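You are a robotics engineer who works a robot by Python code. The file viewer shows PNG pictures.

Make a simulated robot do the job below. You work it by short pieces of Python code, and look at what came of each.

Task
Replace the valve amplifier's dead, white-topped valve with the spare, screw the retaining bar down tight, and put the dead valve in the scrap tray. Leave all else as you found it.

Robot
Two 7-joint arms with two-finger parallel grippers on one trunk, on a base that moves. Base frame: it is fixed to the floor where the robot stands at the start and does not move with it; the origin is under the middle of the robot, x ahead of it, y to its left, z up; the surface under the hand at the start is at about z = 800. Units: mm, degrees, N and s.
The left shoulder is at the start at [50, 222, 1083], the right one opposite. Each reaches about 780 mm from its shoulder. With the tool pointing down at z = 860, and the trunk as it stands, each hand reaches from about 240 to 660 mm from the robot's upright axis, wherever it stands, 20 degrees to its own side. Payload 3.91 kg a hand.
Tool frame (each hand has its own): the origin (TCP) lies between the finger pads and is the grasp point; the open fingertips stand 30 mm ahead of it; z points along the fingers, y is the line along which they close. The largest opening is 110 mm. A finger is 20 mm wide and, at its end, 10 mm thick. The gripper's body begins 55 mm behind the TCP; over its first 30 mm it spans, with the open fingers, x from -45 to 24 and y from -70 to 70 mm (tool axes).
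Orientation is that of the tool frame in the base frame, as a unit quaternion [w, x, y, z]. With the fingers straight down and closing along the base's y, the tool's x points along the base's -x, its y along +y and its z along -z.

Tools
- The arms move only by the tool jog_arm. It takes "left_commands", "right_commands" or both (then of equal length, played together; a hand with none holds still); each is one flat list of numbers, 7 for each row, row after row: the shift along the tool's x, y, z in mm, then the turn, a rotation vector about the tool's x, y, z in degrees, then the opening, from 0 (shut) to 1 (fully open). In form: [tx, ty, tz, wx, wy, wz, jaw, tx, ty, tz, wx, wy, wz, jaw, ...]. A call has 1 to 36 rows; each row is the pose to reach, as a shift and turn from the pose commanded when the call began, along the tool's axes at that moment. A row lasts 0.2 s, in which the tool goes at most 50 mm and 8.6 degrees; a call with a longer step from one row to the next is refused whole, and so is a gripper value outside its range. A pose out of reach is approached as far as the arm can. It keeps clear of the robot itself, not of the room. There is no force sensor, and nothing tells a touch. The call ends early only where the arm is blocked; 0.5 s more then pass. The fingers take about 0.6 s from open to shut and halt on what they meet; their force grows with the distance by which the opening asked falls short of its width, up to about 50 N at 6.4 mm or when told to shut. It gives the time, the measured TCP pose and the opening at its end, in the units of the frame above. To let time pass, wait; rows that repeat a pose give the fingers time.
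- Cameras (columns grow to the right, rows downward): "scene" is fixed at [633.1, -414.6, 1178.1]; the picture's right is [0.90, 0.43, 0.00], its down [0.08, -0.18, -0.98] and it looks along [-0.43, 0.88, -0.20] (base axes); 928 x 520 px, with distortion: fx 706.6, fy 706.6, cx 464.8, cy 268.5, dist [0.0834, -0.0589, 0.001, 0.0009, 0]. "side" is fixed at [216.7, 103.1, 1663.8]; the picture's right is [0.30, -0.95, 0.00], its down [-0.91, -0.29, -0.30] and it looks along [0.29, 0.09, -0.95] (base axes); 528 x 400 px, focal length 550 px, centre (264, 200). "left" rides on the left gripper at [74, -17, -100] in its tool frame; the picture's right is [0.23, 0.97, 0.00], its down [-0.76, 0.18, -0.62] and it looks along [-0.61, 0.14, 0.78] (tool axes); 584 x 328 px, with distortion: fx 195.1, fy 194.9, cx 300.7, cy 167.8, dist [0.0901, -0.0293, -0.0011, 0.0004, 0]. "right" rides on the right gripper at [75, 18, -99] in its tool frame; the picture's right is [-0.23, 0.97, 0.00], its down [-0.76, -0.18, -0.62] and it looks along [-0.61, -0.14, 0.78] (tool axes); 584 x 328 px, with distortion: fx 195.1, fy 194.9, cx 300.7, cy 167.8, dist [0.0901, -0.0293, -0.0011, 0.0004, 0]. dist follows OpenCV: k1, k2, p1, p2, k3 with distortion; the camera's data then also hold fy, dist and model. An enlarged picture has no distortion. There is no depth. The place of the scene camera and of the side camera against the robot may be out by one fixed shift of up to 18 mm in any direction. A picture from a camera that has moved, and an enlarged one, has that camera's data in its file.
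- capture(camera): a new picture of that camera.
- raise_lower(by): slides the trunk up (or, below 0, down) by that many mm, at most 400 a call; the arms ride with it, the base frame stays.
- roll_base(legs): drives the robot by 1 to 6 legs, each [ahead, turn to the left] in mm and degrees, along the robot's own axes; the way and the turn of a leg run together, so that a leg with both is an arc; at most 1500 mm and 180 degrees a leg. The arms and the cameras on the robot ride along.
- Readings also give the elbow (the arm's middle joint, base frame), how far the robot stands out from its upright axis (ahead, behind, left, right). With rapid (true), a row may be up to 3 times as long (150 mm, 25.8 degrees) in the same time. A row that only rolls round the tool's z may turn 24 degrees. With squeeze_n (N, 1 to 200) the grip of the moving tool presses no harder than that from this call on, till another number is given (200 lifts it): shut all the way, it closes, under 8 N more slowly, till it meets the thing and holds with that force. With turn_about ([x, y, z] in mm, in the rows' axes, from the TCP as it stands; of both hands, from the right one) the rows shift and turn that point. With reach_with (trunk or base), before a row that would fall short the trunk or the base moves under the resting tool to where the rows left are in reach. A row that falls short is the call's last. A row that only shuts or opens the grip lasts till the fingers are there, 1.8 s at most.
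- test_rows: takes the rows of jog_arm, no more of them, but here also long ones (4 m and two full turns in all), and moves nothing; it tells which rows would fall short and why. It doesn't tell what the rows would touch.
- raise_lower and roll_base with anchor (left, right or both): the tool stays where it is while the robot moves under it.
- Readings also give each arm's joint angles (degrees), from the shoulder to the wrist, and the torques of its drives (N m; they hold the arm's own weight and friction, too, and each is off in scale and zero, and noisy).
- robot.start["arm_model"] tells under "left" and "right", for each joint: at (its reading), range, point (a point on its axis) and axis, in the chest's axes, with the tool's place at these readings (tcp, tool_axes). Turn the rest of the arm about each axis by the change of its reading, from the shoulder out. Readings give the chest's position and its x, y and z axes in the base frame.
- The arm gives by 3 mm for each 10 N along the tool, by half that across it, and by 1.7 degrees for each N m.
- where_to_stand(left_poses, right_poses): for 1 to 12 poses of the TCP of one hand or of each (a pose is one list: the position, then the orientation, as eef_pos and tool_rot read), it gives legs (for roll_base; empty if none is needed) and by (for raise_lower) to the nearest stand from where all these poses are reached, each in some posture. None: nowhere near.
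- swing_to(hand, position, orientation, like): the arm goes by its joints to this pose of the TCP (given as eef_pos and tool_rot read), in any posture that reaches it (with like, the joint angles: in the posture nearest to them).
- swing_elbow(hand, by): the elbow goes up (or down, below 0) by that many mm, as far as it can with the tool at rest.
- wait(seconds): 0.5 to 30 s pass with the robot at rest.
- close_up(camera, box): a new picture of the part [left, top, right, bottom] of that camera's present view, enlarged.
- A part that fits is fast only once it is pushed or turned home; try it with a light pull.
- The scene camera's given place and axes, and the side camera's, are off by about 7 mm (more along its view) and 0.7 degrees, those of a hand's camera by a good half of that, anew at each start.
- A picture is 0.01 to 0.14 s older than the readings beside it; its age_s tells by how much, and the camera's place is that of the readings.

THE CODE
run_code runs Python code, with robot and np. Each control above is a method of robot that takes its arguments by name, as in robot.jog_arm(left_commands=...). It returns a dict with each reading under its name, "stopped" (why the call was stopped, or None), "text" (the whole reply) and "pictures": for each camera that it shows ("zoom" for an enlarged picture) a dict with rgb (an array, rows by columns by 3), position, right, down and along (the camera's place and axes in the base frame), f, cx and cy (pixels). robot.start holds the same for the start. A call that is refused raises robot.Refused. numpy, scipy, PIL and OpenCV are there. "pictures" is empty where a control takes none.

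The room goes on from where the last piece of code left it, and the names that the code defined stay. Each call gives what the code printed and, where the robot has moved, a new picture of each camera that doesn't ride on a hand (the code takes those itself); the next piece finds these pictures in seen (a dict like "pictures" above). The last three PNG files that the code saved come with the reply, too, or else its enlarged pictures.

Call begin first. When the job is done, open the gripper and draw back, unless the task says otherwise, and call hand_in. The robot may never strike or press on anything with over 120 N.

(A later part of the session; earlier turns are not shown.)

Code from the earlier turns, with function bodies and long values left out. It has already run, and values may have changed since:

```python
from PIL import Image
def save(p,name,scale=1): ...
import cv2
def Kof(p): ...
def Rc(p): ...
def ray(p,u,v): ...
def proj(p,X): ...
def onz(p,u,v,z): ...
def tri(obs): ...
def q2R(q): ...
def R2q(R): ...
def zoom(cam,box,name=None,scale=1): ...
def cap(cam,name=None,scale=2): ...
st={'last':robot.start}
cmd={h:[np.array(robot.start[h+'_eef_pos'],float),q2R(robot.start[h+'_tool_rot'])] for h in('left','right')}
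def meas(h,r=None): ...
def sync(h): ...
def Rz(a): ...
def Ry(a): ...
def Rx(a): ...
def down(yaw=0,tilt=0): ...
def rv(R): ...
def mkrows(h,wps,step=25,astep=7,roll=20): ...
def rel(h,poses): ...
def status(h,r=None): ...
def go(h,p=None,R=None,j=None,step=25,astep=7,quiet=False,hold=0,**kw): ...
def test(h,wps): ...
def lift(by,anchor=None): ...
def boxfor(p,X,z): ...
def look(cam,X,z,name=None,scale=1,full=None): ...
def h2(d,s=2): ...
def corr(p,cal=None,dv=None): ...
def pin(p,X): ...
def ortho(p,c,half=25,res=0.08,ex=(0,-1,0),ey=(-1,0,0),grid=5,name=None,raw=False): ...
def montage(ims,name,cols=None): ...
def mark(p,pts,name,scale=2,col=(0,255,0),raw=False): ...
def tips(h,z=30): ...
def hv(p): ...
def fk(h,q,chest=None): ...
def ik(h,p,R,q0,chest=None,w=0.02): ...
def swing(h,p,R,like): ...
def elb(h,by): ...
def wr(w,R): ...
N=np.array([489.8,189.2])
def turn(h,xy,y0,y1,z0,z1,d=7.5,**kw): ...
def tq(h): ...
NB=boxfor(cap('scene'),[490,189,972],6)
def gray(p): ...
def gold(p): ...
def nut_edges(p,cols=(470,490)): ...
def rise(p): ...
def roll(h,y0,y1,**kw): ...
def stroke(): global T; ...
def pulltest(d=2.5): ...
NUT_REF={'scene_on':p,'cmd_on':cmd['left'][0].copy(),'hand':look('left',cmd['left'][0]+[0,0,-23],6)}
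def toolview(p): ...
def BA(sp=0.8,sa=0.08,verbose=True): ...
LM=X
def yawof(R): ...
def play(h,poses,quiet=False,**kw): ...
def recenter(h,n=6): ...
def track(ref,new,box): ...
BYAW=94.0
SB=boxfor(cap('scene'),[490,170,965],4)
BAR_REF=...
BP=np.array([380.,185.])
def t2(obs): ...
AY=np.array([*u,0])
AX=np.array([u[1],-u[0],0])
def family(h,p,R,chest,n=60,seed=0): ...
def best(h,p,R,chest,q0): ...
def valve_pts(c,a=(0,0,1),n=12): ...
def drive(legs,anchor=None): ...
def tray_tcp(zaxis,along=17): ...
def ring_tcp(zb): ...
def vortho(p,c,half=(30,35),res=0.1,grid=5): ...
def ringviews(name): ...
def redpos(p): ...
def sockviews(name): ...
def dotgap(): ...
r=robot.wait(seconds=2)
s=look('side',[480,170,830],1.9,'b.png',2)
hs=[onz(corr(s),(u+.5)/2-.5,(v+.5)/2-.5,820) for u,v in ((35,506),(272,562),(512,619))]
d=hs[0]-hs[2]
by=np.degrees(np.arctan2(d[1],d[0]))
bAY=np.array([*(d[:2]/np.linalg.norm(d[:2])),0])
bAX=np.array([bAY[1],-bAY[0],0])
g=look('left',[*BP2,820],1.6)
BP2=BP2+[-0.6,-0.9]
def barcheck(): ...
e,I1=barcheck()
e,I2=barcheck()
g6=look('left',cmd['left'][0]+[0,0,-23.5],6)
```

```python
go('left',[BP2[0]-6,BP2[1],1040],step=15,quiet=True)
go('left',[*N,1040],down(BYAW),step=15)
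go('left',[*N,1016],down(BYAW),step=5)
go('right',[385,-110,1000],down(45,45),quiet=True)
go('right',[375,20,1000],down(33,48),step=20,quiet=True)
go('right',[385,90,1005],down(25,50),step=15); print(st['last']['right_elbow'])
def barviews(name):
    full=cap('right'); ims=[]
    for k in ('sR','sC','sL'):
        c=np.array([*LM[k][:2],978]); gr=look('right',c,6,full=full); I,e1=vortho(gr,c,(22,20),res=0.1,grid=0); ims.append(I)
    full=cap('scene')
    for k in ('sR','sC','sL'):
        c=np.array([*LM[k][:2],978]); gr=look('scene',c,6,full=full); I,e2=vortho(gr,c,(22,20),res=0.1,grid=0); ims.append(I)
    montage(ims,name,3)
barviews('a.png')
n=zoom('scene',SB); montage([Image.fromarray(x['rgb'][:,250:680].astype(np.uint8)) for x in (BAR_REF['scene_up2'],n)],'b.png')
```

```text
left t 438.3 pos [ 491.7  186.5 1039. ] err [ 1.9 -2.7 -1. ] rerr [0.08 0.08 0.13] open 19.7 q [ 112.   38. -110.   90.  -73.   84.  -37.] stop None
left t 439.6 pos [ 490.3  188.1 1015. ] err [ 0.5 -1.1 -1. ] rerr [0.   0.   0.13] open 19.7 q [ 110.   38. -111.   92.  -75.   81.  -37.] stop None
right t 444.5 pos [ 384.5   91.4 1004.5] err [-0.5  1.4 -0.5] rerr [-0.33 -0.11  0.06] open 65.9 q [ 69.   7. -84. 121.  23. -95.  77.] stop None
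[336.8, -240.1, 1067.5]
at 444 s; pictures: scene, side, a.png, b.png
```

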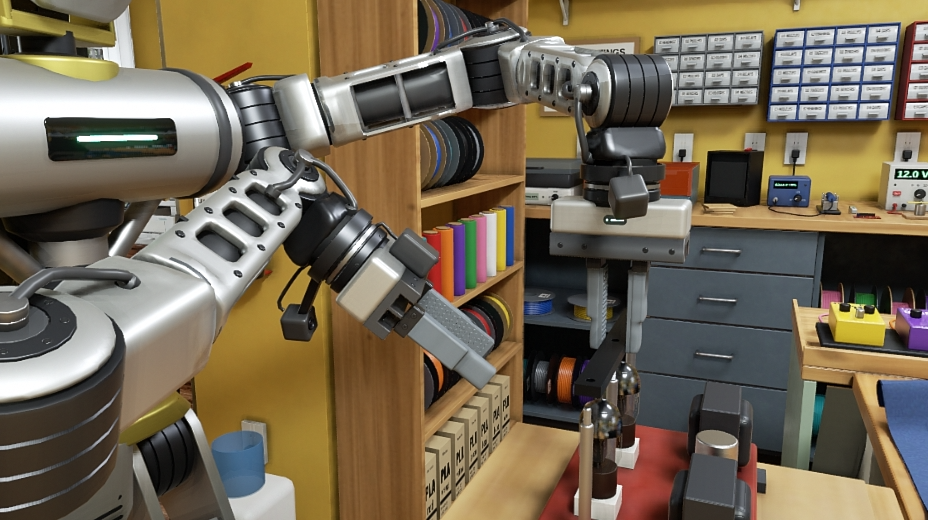

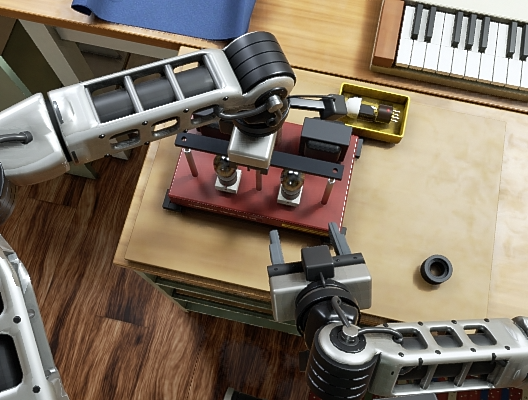

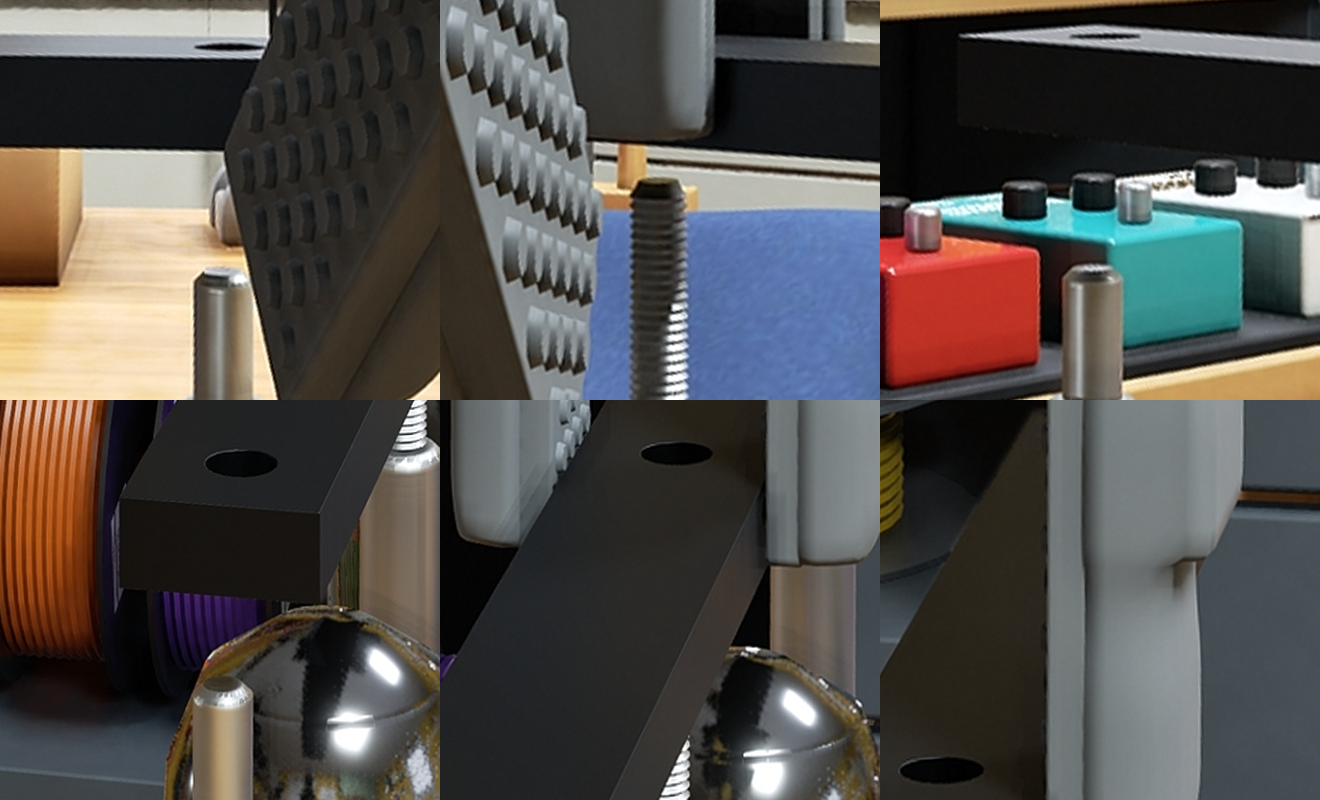

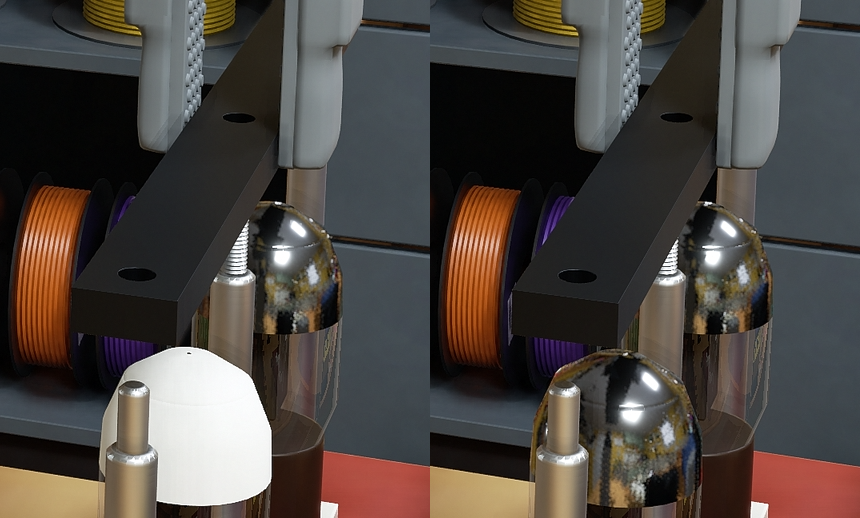

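```python
PB=N+[-1.6,0.3]; BY=93.8
go('left',[*PB,1014],down(BY),step=0.8)
barviews('a.png')
```

```text
left t 445.7 pos [ 490.3  188.7 1014.2] err [ 2.1 -0.8  0.2] rerr [0.   0.   0.33] open 19.7 q [ 110.   39. -111.   92.  -75.   81.  -36.] stop None
at 446 s; pictures: scene, side, a.png
```

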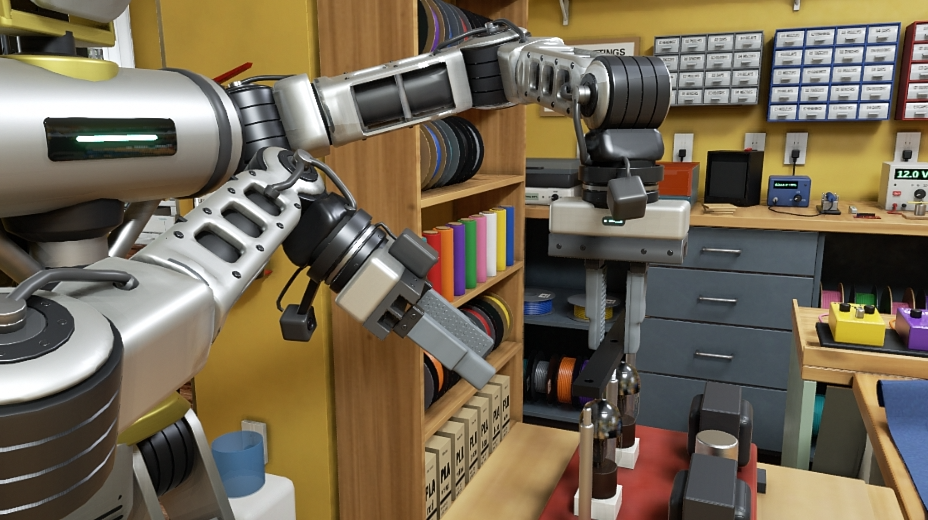

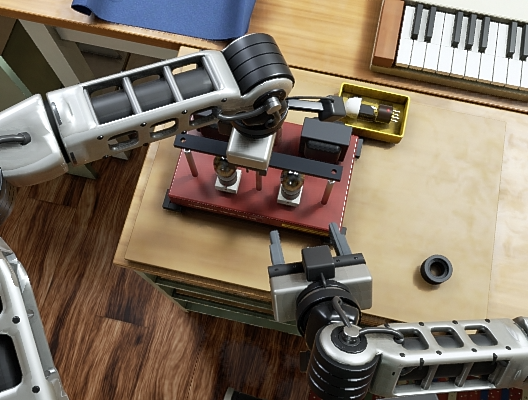

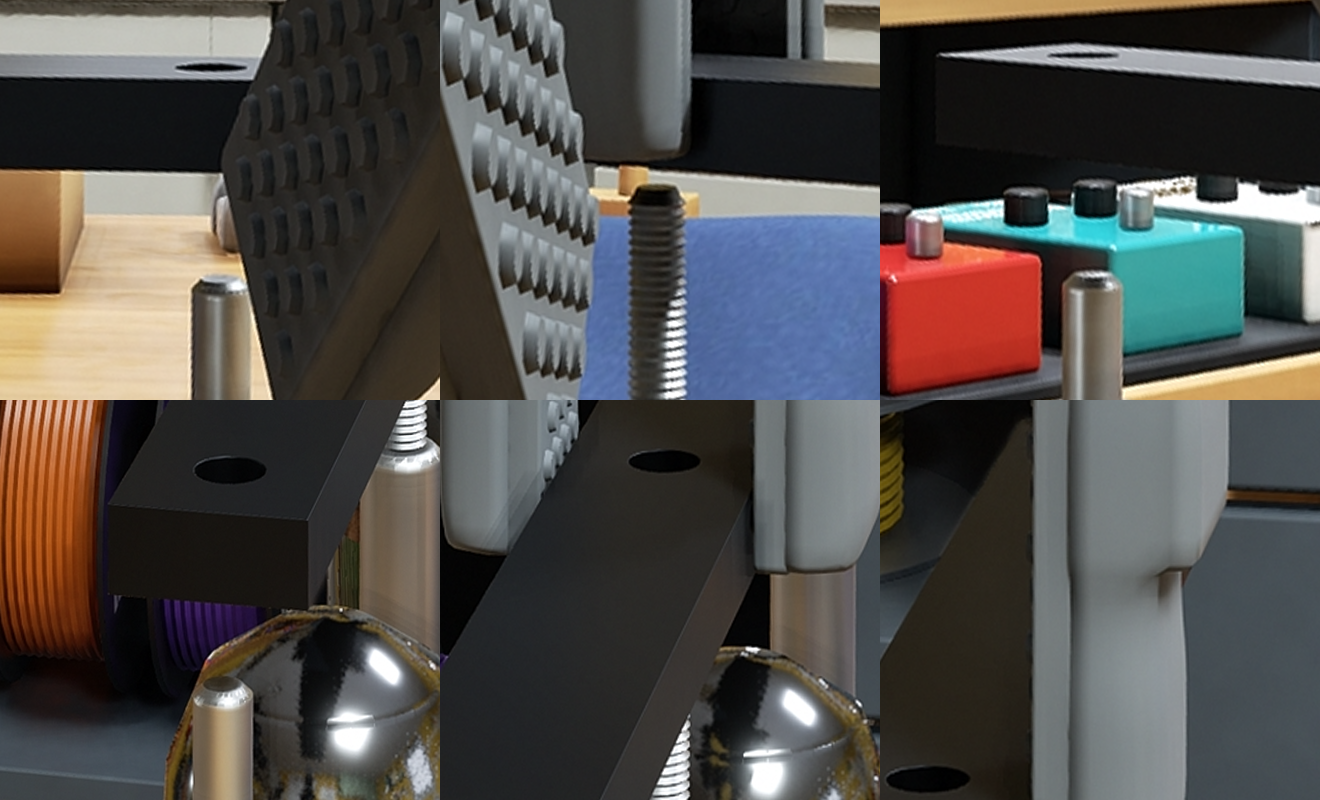

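```python
PB=PB+[-0.1,-0.7]; BY=93.65
go('left',[*PB,1013],down(BY),step=0.6,quiet=True)
go('left',[*PB,1005],down(BY),step=1); tq('left')
barviews('a.png')
```

```text
left t 448.3 pos [ 489.1  188.7 1006.5] err [ 1.  -0.1  1.5] rerr [ 0.08  0.08 -0.09] open 19.7 q [ 109.   39. -112.   92.  -76.   80.  -36.] stop None
   tq [12.13, -0.26, 5.71, -1.15, -0.17, -0.05, -0.05]
at 448 s; pictures: scene, side, a.png
```

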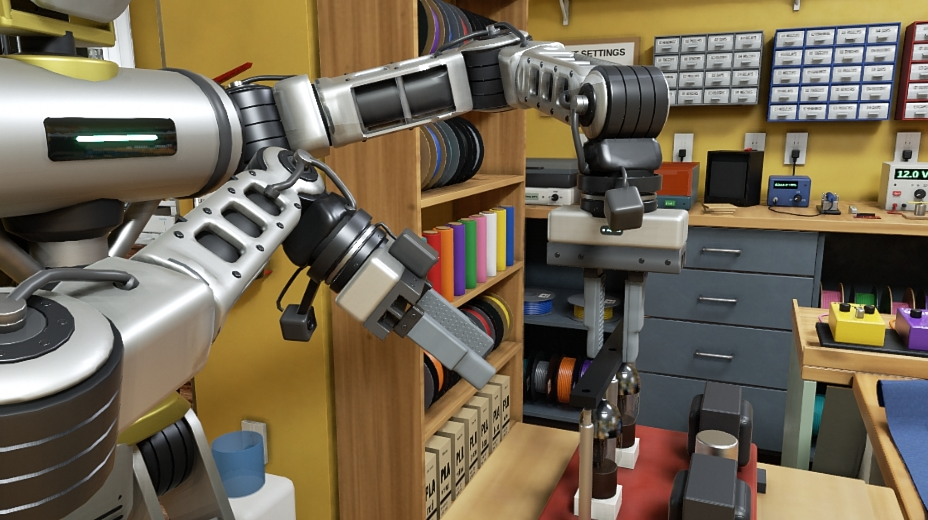

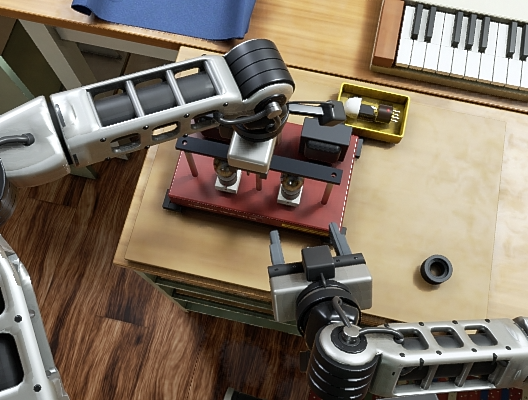

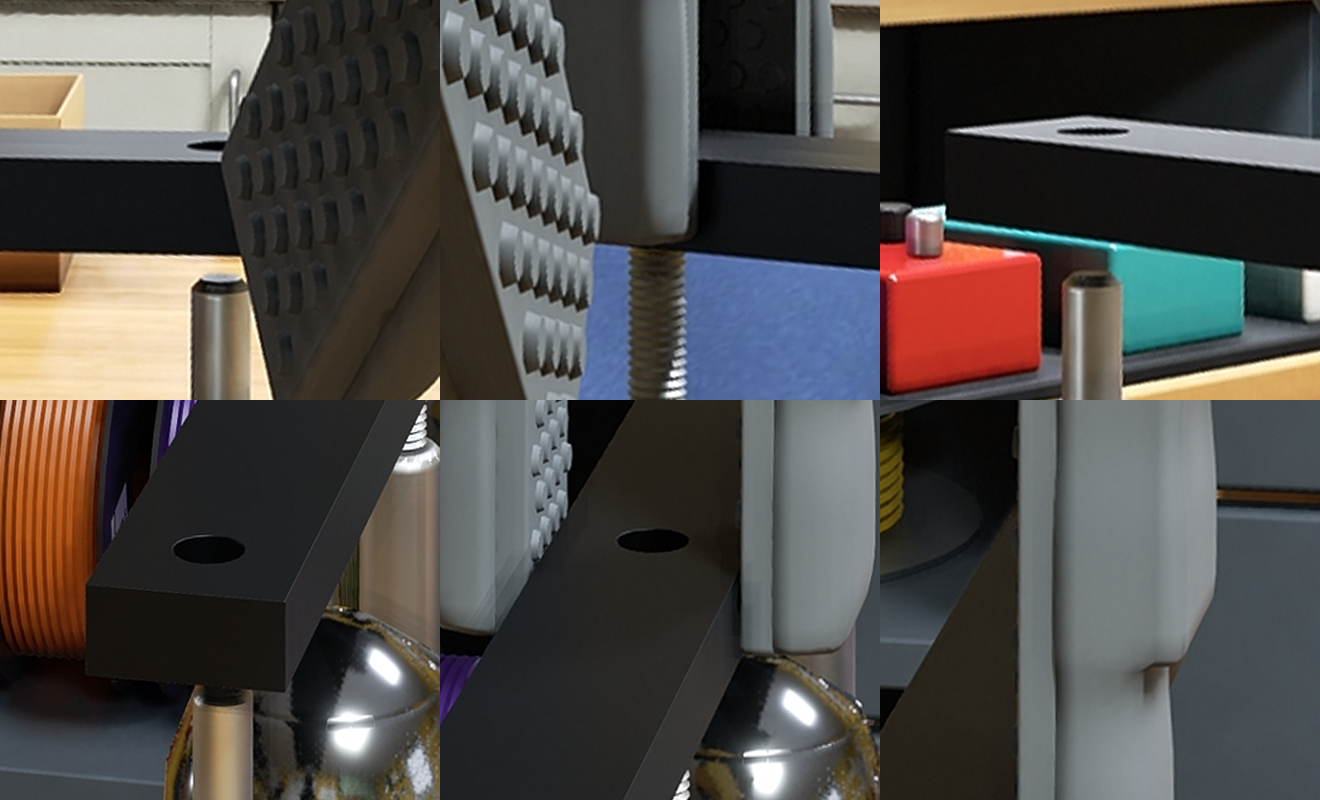

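```python
PB=PB+[0.6,0.0]; BY=93.9
go('left',[*PB,1003.3],down(BY),step=0.6); tq('left')
barviews('a.png')
```

```text
left t 449.3 pos [ 490.4  188.9 1003.8] err [1.7 0.1 0.5] rerr [-0.   -0.   -0.34] open 19.7 q [ 108.   39. -112.   92.  -76.   80.  -37.] stop None
   tq [12.14, -0.74, 5.67, -1.37, -0.16, -0.06, -0.07]
at 449 s; pictures: scene, side, a.png
```

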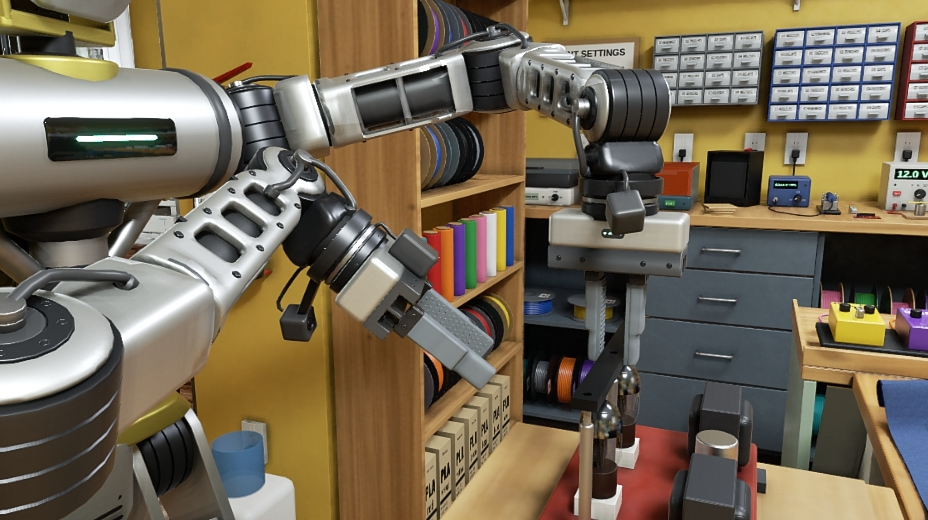

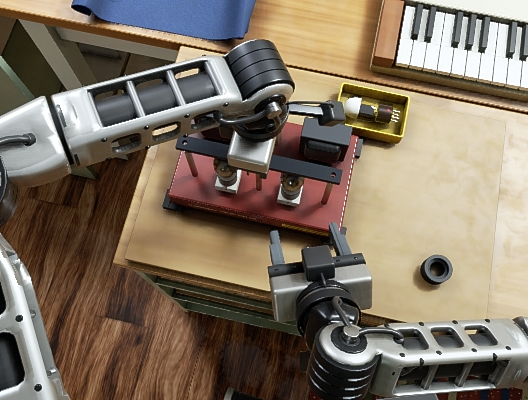

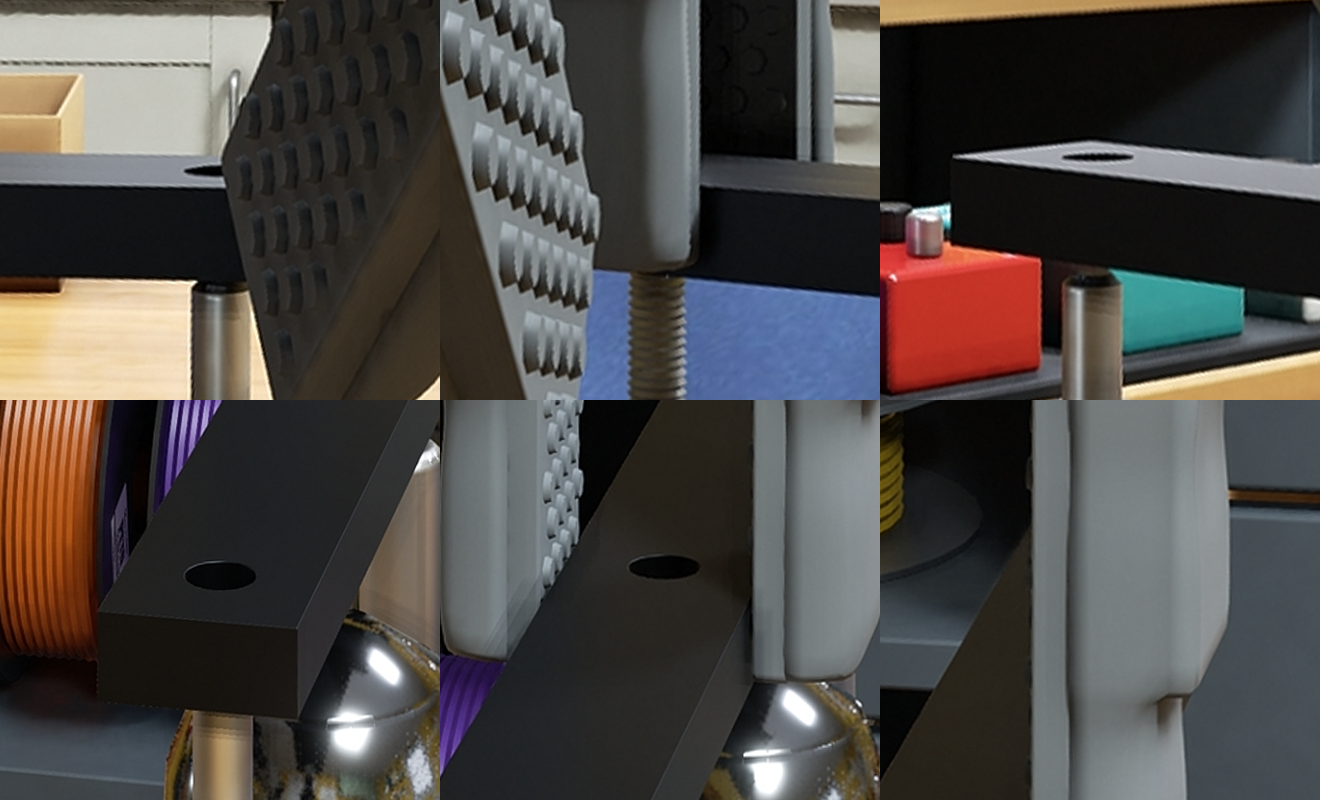

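```python
PB=PB+[-0.15,0]
go('left',[*PB,997],down(BY),step=1); tq('left')
if meas('left')[0][2]<1000.5:
    go('left',[*PB,989],down(BY),step=1.3); tq('left')
    go('left',[*PB,986.5],down(BY),step=1); tq('left')
n=zoom('scene',SB); montage([Image.fromarray(x['rgb'][:,250:680].astype(np.uint8)) for x in (BAR_REF['scene'],n)],'b.png')
barviews('a.png')
```

```text
left t 451.2 pos [489.9 188.6 997.8] err [ 1.35 -0.2   0.8 ] rerr [ 0.08  0.08 -0.01] open 19.7 q [ 108.   38. -112.   92.  -76.   79.  -36.] stop None
   tq [12.6, -0.67, 5.72, -1.34, -0.29, -0.07, -0.06]
left t 452.9 pos [490.7 189.2 990.2] err [2.15 0.4  1.2 ] rerr [ 0.08  0.08 -0.01] open 19.7 q [ 107.   38. -112.   92.  -77.   78.  -36.] stop None
   tq [12.33, -0.45, 5.76, -0.96, -0.09, -0.02, -0.02]
left t 453.9 pos [491.3 187.5 987.6] err [ 2.75 -1.3   1.1 ] rerr [-0.08 -0.08  0.07] open 19.7 q [ 107.   39. -112.   92.  -77.   78.  -36.] stop None
   tq [11.06, -0.68, 5.0, -1.29, -0.19, 0.07, -0.11]
at 454 s; pictures: scene, side, b.png, a.png
```

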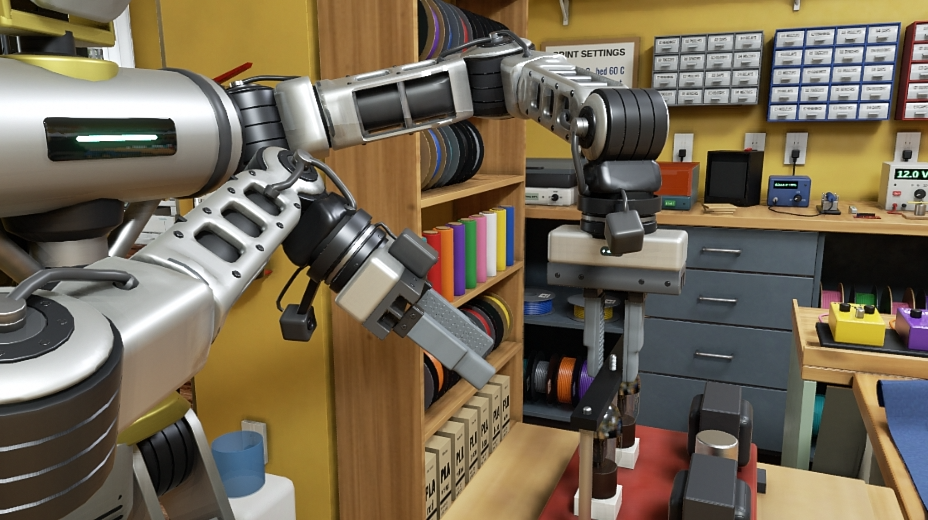

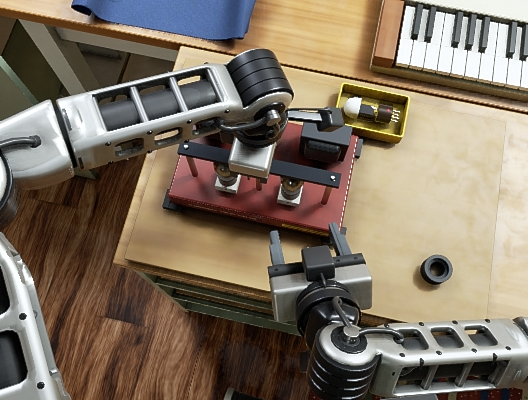

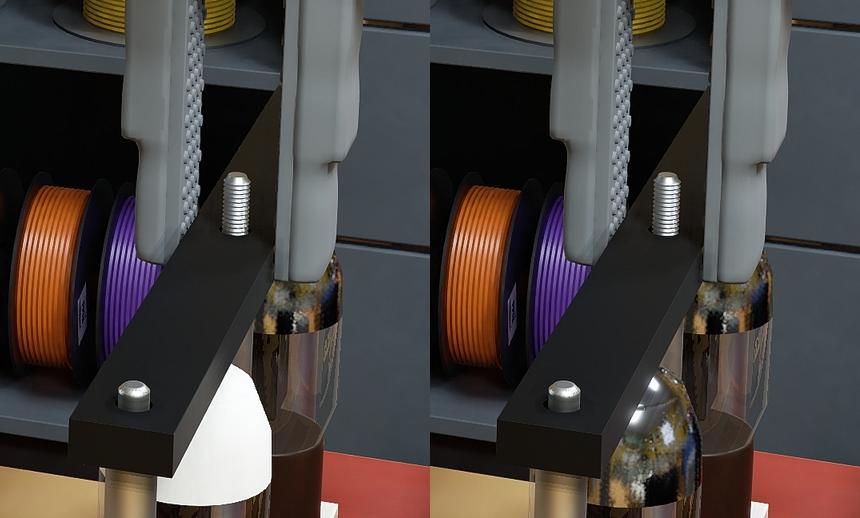

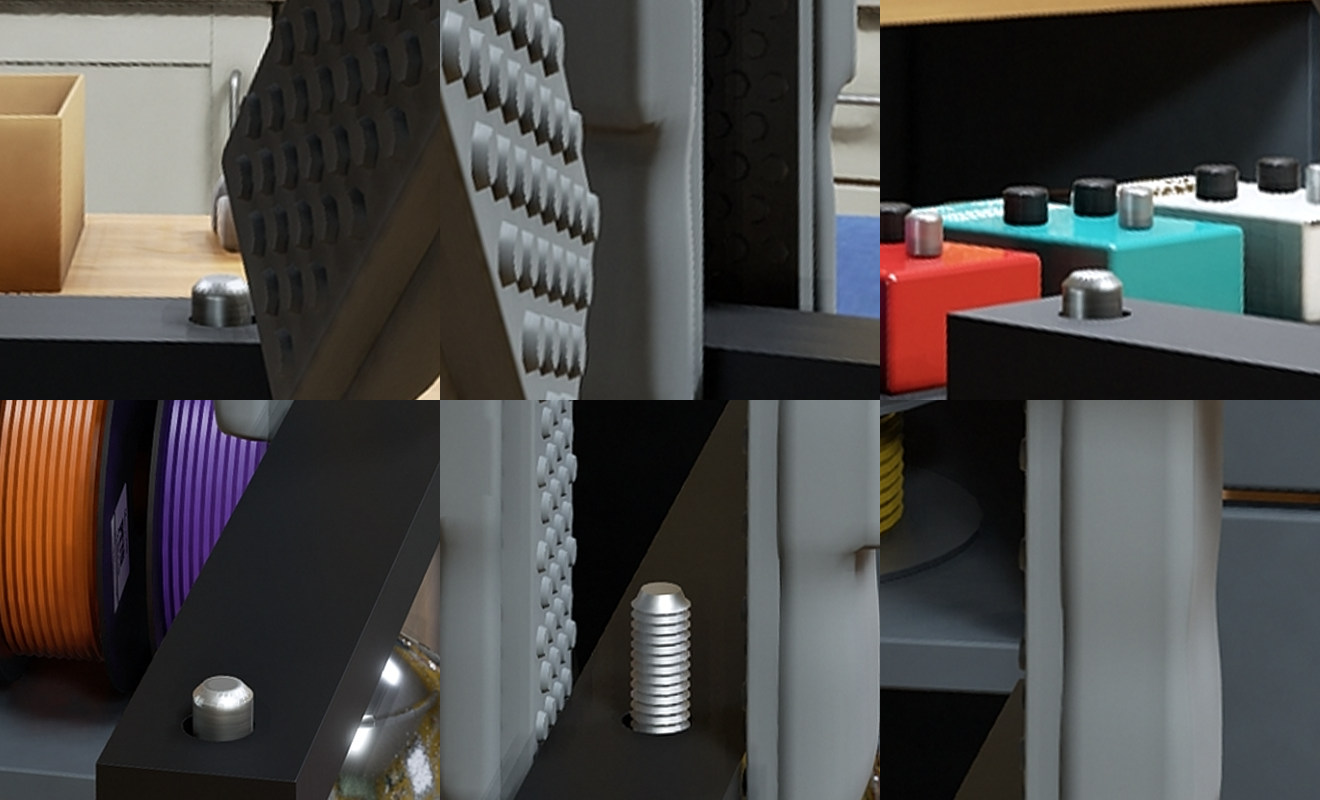

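```python
go('left',j=0.36,hold=2,quiet=True)
go('left',[*PB,1040],down(BY),step=8)
recenter('left',9)
go('right',[375,0,1000],down(33,48),step=20,quiet=True)
go('right',[385,-130,990],down(45,45),quiet=True)
go('right',[400,-210,950],down(75,25),quiet=True)
NP2=np.array([400.2,16.0])
go('left',[410,90,1040],down(94.5),j=0.38,quiet=True)
go('left',[*NP2,1000],down(94.5),quiet=True)
go('left',[*NP2,900],down(94.5),step=15,quiet=True)
go('left',[*NP2,872],down(94.5),step=8)
g=look('left',[*NP2,822],5); ortho(hv(g),[*NP2,822.5],20,name='a.png')
```

```text
left t 456.7 pos [ 490.1  188.2 1038.3] err [ 1.55 -0.6  -1.7 ] rerr [-0.08  0.08  0.07] open 39.8 q [ 111.   39. -109.   91.  -74.   84.  -37.] stop None
recenter left [ 1.74 -0.32  0.38  0.01  0.05  0.  ] [0.5  0.74 0.94 0.07 0.06 0.17]
left t 467.5 pos [398.6  16.5 871. ] err [-1.6  0.5 -1. ] rerr [-0.17  0.16 -0.04] open 41.7 q [  96.   12. -119.   98.  -87.   62.   -2.] stop None
at 467 s; pictures: scene, side, a.png
```

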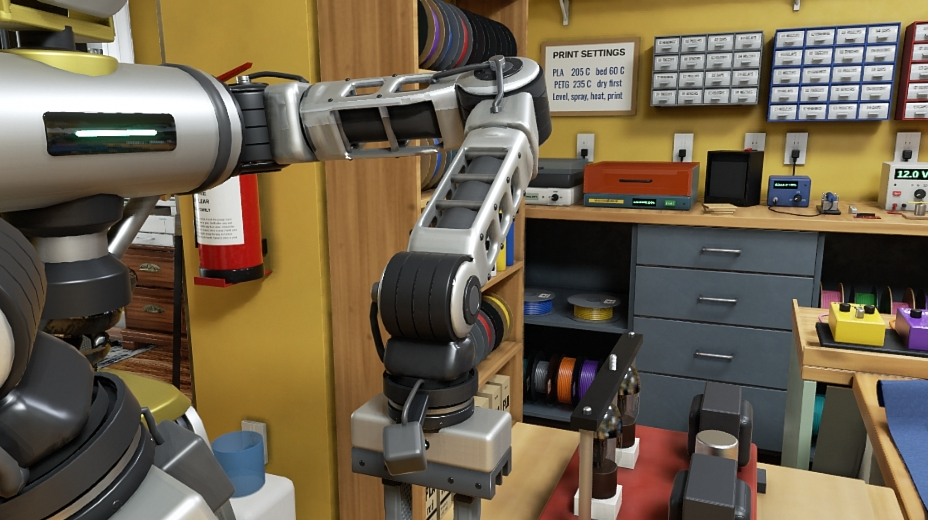

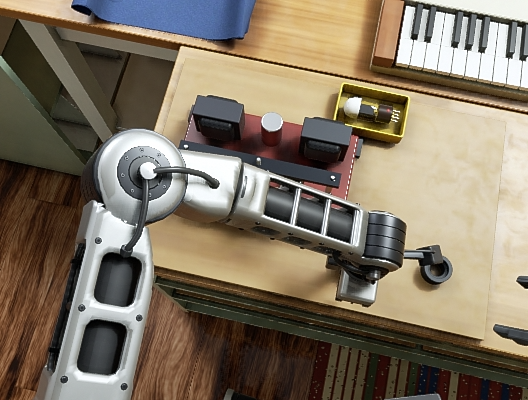

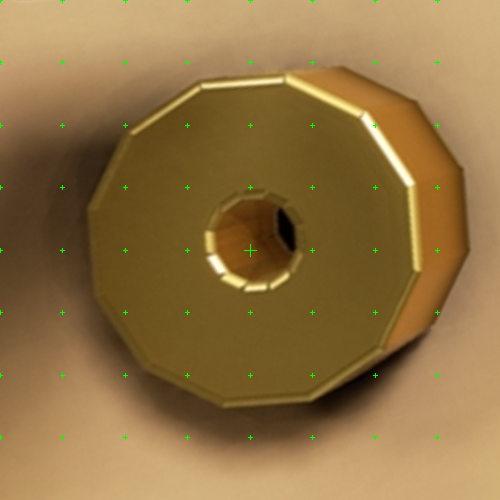

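```python
NP2=NP2+[0.8,-0.3]
go('left',[*NP2,855],down(94.5),step=5,quiet=True)
g=look('left',[*NP2,822],4); I0=ortho(hv(g),[*NP2,822.5],20,res=0.1)
c=np.asarray(I0).astype(float)[120:280,120:280]; print(c.mean((0,1)))
assert c[...,2].mean()<90
go('left',[*NP2,843.8],down(94.5),step=3)
g=look('left',[*NP2,822],4); I1=ortho(hv(g),[*NP2,822.5],20,res=0.1)
montage([I0,I1],'a.png')
```

```text
[103.34  78.61  28.47]
left t 469.7 pos [400.3  15.1 842.6] err [-0.7 -0.6 -1.2] rerr [-0.17  0.16 -0.2 ] open 41.7 q [  93.   11. -121.   95.  -90.   60.   -2.] stop None
at 470 s; pictures: scene, side, a.png
```

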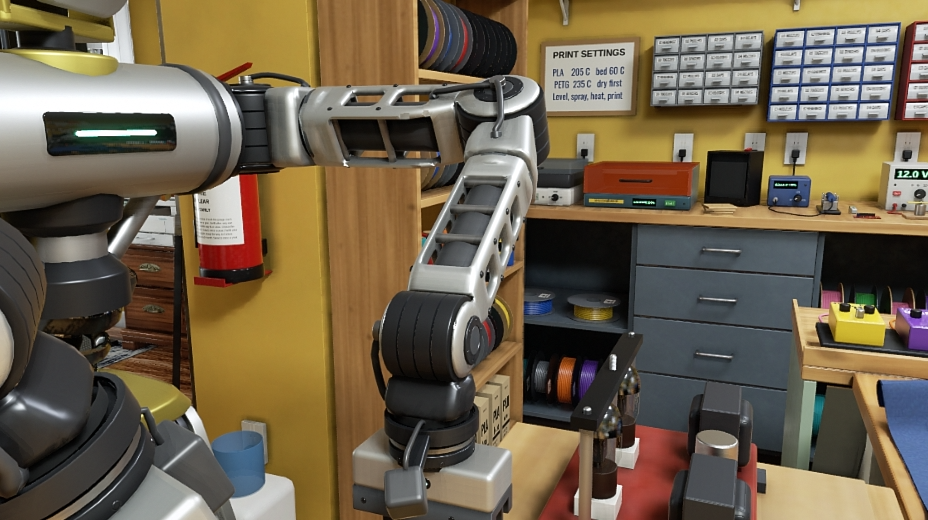

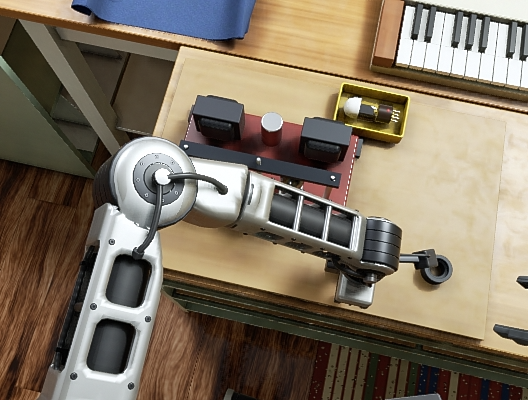

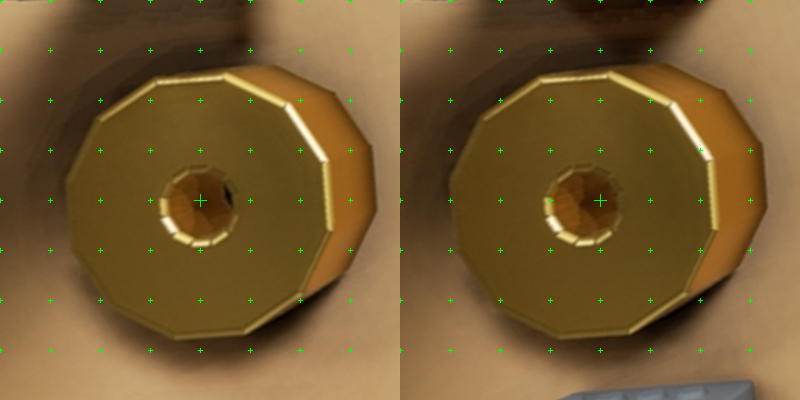

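```python
NP2=NP2+[-0.3,0.9]
go('left',[*NP2,844.5],down(94.5),step=1,quiet=True)
go('left',j=0.0,hold=2,squeeze_n=200); tq('left')
go('left',[*NP2,880],step=6,quiet=True)
def inhand(p):
    return ortho(toolview(p),[0,0,21.8],18,res=0.08,ex=(0,1,0),ey=(-1,0,0))
g=look('left',cmd['left'][0]+[0,0,-22],6); montage([inhand(g),inhand(NUT_REF['hand'])],'a.png')
go('left',[*NP2,1040],step=20,quiet=True)
go('left',[*N,1040],step=20)
r=elb('left',-90)
roll('left',94.5,279.5)
print(st['last']['text'])
```

```text
left t 471.2 pos [399.6  15.5 842.7] err [-1.1 -1.1 -1.8] rerr [-0.08 -0.08 -0.04] open 25.2 q [  93.   11. -121.   95.  -90.   60.   -2.] stop None
   tq [11.94, 0.76, 5.07, 0.09, -0.06, 0.03, -0.04]
left t 477.4 pos [ 488.1  187.8 1039.3] err [-1.7 -1.4 -0.7] rerr [-0.08  0.08 -0.04] open 25.2 q [ 111.   39. -109.   92.  -74.   84.  -36.] stop None
left t 478.9 pos [ 488.5  187.4 1039.6] err [-1.3 -1.8 -0.4] rerr [-0.08  0.08 -0.04] open 25.2 q [ 88.  40. -76.  92. -91. 103. -34.] stop None
elbow [302.3, 398.3, 1164.7] chest [6.8, 0.7, 1170.1]
left t 481.8 pos [ 489.5  188.7 1039.4] err [-0.3 -0.5 -0.6] rerr [0.  0.  0.4] open 25.2 q [ 86.  39. -74.  91. -93. 104. 151.] stop None
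clock: 481.8
left_eef_pos: [489.5, 188.7, 1039.4]
left_tool_rot: [0.0, 0.643, 0.765, 0.0]
left_opening: 25.2
left_joint angles: [86.0, 39.3, -73.9, 91.4, -92.9, 103.6, 151.2]
left_joint torques: [12.38, 0.63, 5.84, 0.46, -0.05, 0.13, -0.02]
left_elbow: [300.7, 395.1, 1165.1]
right_eef_pos: [401.6, -207.7, 951.2]
right_tool_rot: [0.172, -0.595, 0.774, 0.13]
right_opening: 65.9
right_joint angles: [73.9, 68.3, -81.5, 118.5, 93.0, -64.7, -28.0]
right_joint torques: [9.69, 0.4, 6.98, 1.03, 0.24, 0.29, 0.16]
right_elbow: [177.6, -490.3, 1137.9]
left joints allow a turn about the tool's z of: [320.0, -20.0]
trunk travel left (down, up): [-416.0, 67.0]
robot x, y, heading: [8.3, 1.4, -0.3]
stands out: [542.0, 293.0, 465.0, 556.0]
chest position: [6.1, 1.0, 1173.4]
chest axes: [[1.0, -0.0017, 0.0], [0.0017, 1.0, 0.0], [0.0, 0.0, 1.0]]
at 482 s; pictures: scene, side, a.png
```

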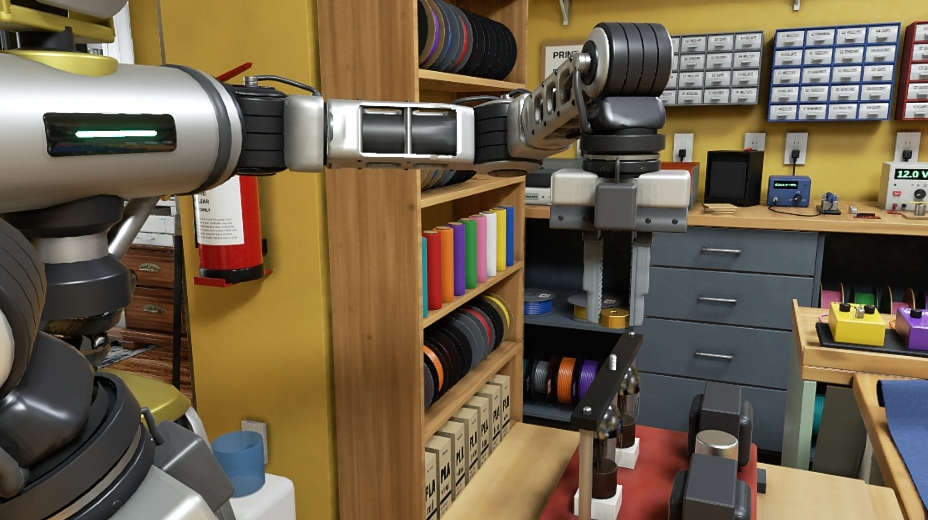

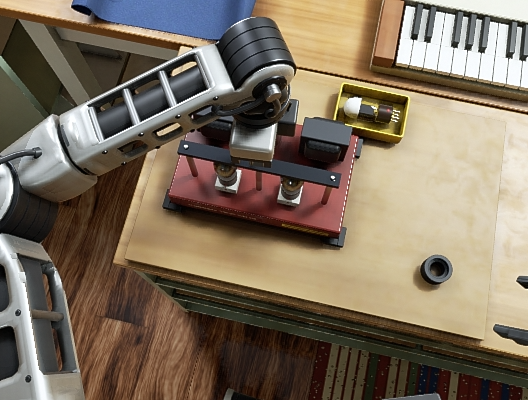

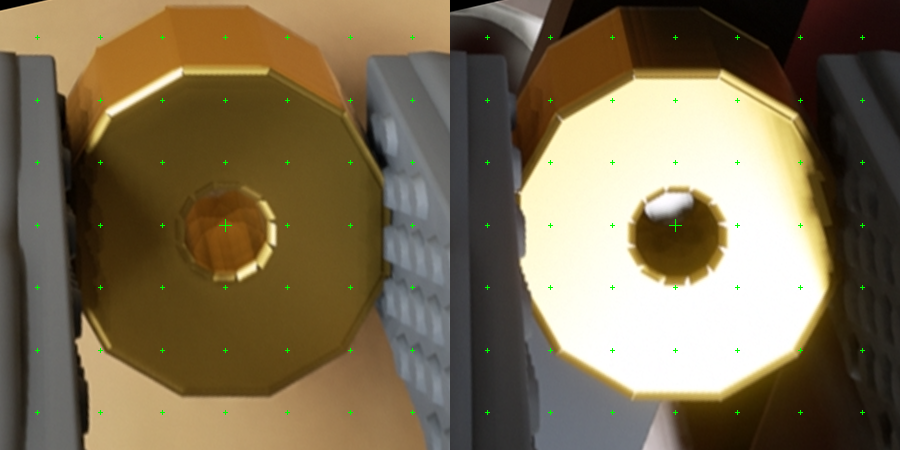

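```python
NY=288.
roll('left',279.5,NY,quiet=True)
go('right',[385,-110,1000],down(45,45),quiet=True)
go('right',[375,20,1000],down(33,48),step=20,quiet=True)
go('right',[385,85,995],down(38,50),step=15,j=0.8)
PN=N+[0.6,0.6]
go('left',[*PN,1014],down(NY),step=4)
def nutviews(name):
    c=np.array([*LM['sC'][:2],978]); ims=[]
    for cam in ('right','scene'):
        gr=look(cam,c,6); I,e=vortho(gr,c,(24,20),res=0.07,grid=0); ims.append(I); print(e)
    montage(ims,name)
nutviews('a.png')
```

```text
right t 487.1 pos [385.6  88.  994.4] err [ 0.6  3.  -0.6] rerr [-0.03  0.06 -0.12] open 88.0 q [ 68.  15. -84. 123.  27. -81.  67.] stop None
left t 488.8 pos [ 489.8  190.2 1012.9] err [-0.6  0.4 -1.1] rerr [ 0.07  0.09 -0.27] open 25.2 q [ 83.  40. -75.  92. -95. 101. 159.] stop None
[ 0.62 -0.78  0.  ]
[0.97 0.24 0.  ]
at 489 s; pictures: scene, side, a.png
```

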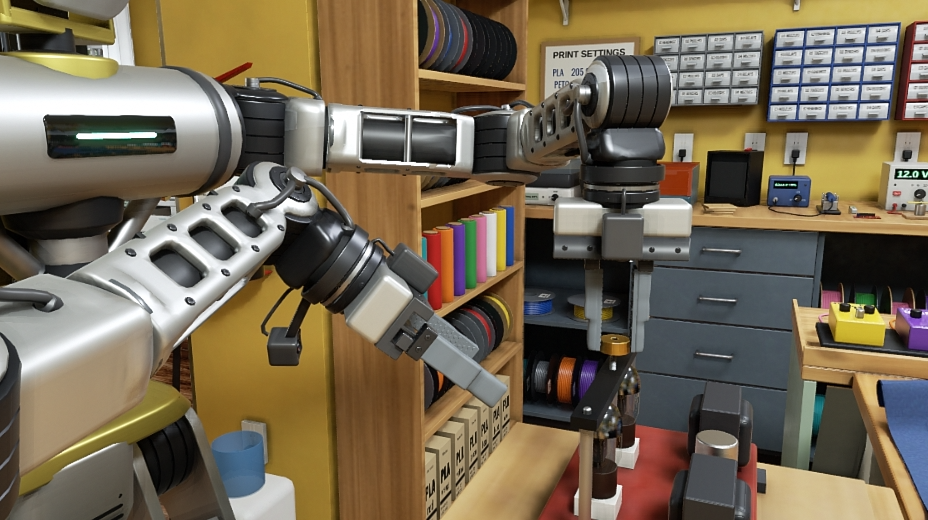

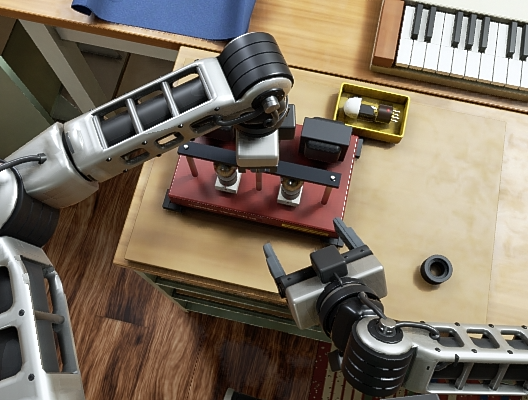

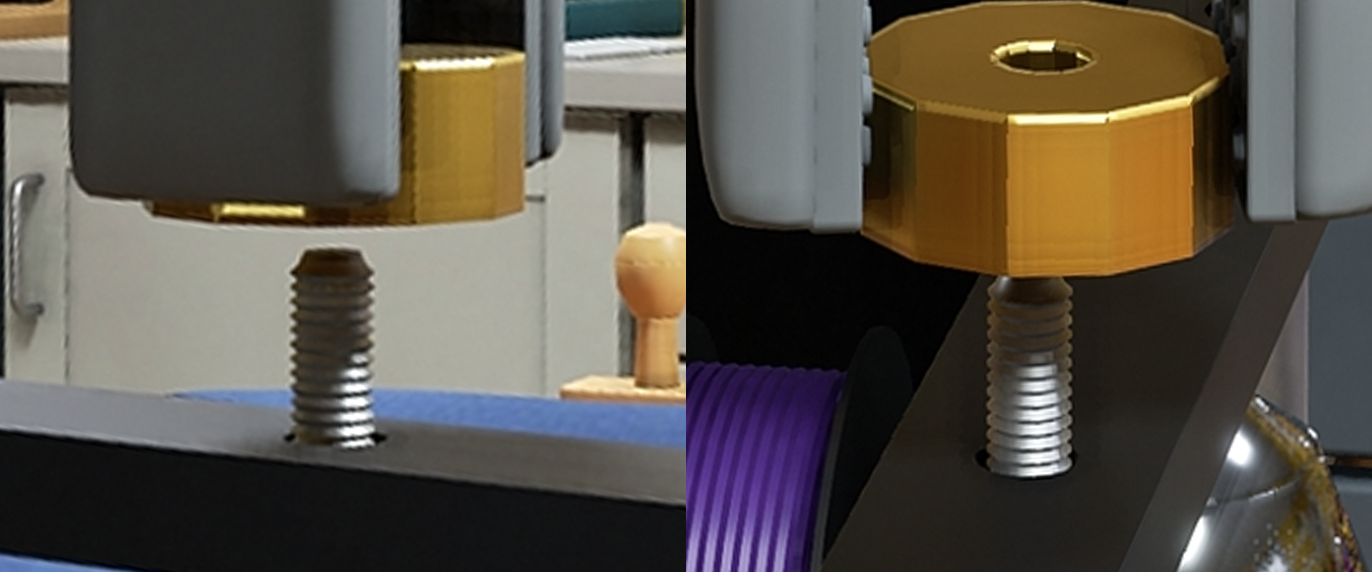

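```python
PN=PN+[-0.75,-0.5]
go('left',[*PN,1011.7],down(NY),step=0.7)
nutviews('a.png')
```

```text
left t 489.9 pos [ 489.4  189.4 1011.1] err [-0.25  0.1  -0.6 ] rerr [ 0.07  0.09 -0.27] open 25.2 q [ 83.  40. -75.  92. -95. 101. 159.] stop None
[ 0.62 -0.78  0.  ]
[0.97 0.24 0.  ]
at 490 s; pictures: scene, side, a.png
```

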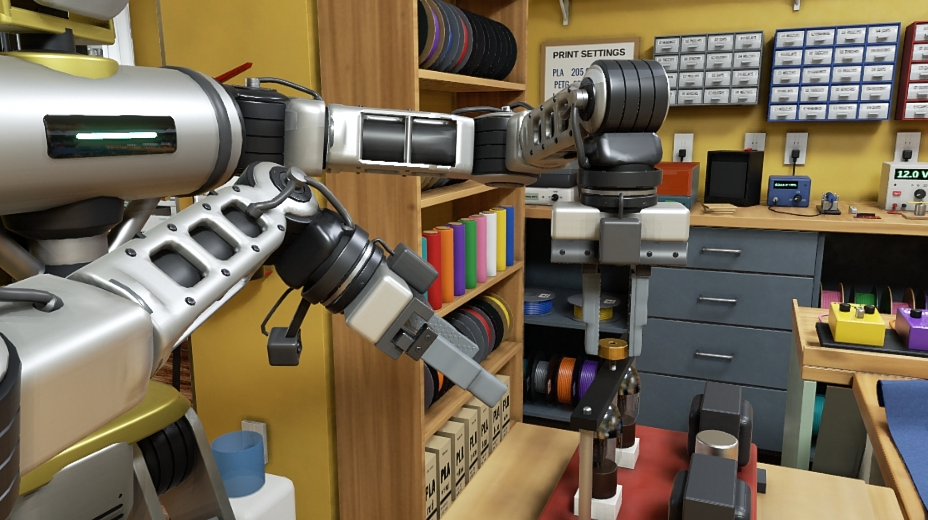

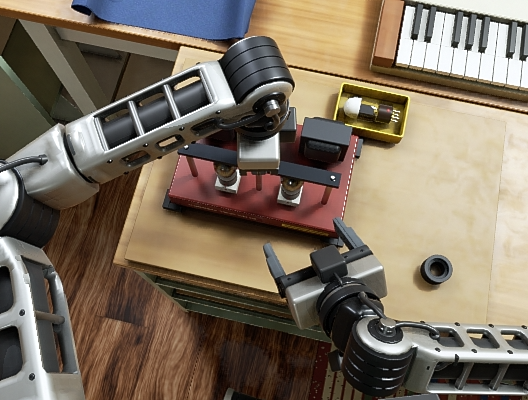

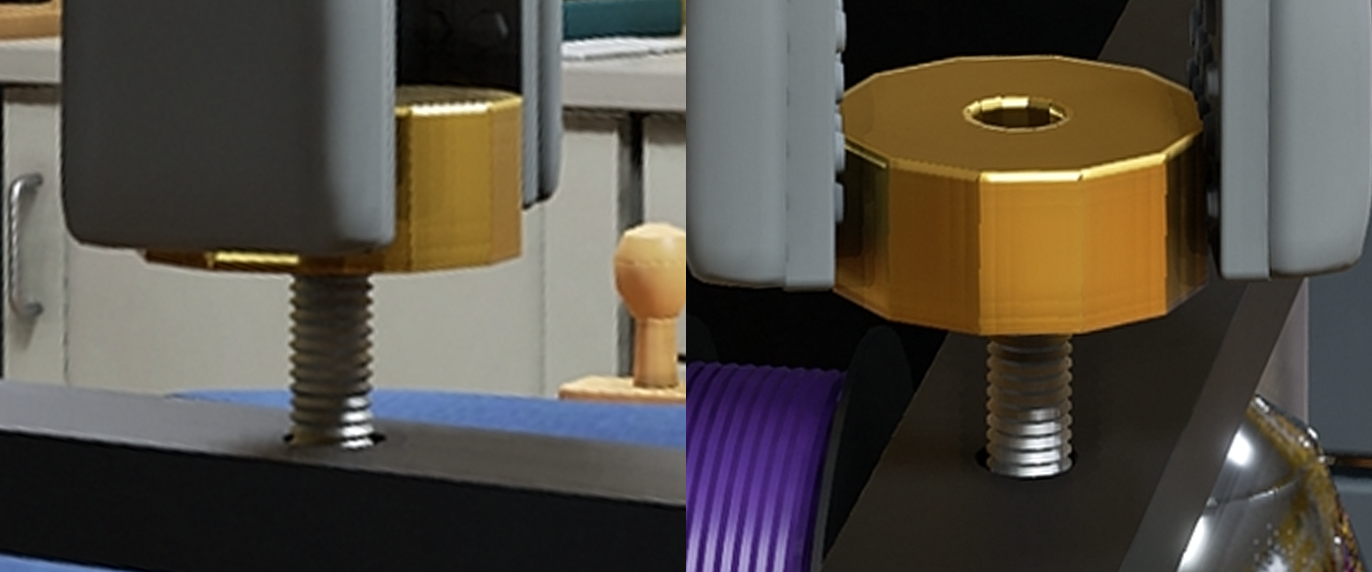

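```python
PN=PN+[0.4,0.3]
for z in (1009,1005,1002,1000,999):
    go('left',[*PN,z],down(NY),step=0.8,quiet=True); p=zoom('scene',NB); print(z,meas('left')[0],rise(p),st['last']['left_joint torques'])
    if meas('left')[0][2]-z>3.5: break
nutviews('a.png')
```

```text
1009 [ 489.1  190.1 1006.8] [10.48 10.48] [12.28, 0.72, 5.55, 0.73, -0.14, 0.21, -0.04]
1005 [ 490.8  188.6 1004.9] [7.26 3.23] [13.12, 0.59, 5.64, 0.61, -0.16, 0.04, -0.07]
1002 [ 489.5  188.2 1003.4] [4.84 1.29] [11.93, 1.22, 5.48, 0.35, -0.21, 0.14, -0.09]
1000 [ 489.5  188.2 1003.4] [4.03 0.97] [10.72, 1.19, 4.72, 0.01, -0.64, -0.27, -0.1]
999 [ 489.5  188.2 1003.4] [4.03 0.97] [9.68, 1.17, 4.11, 0.59, -0.22, -0.22, -0.06]
[ 0.62 -0.78  0.  ]
[0.97 0.24 0.  ]
at 494 s; pictures: scene, side, a.png
```

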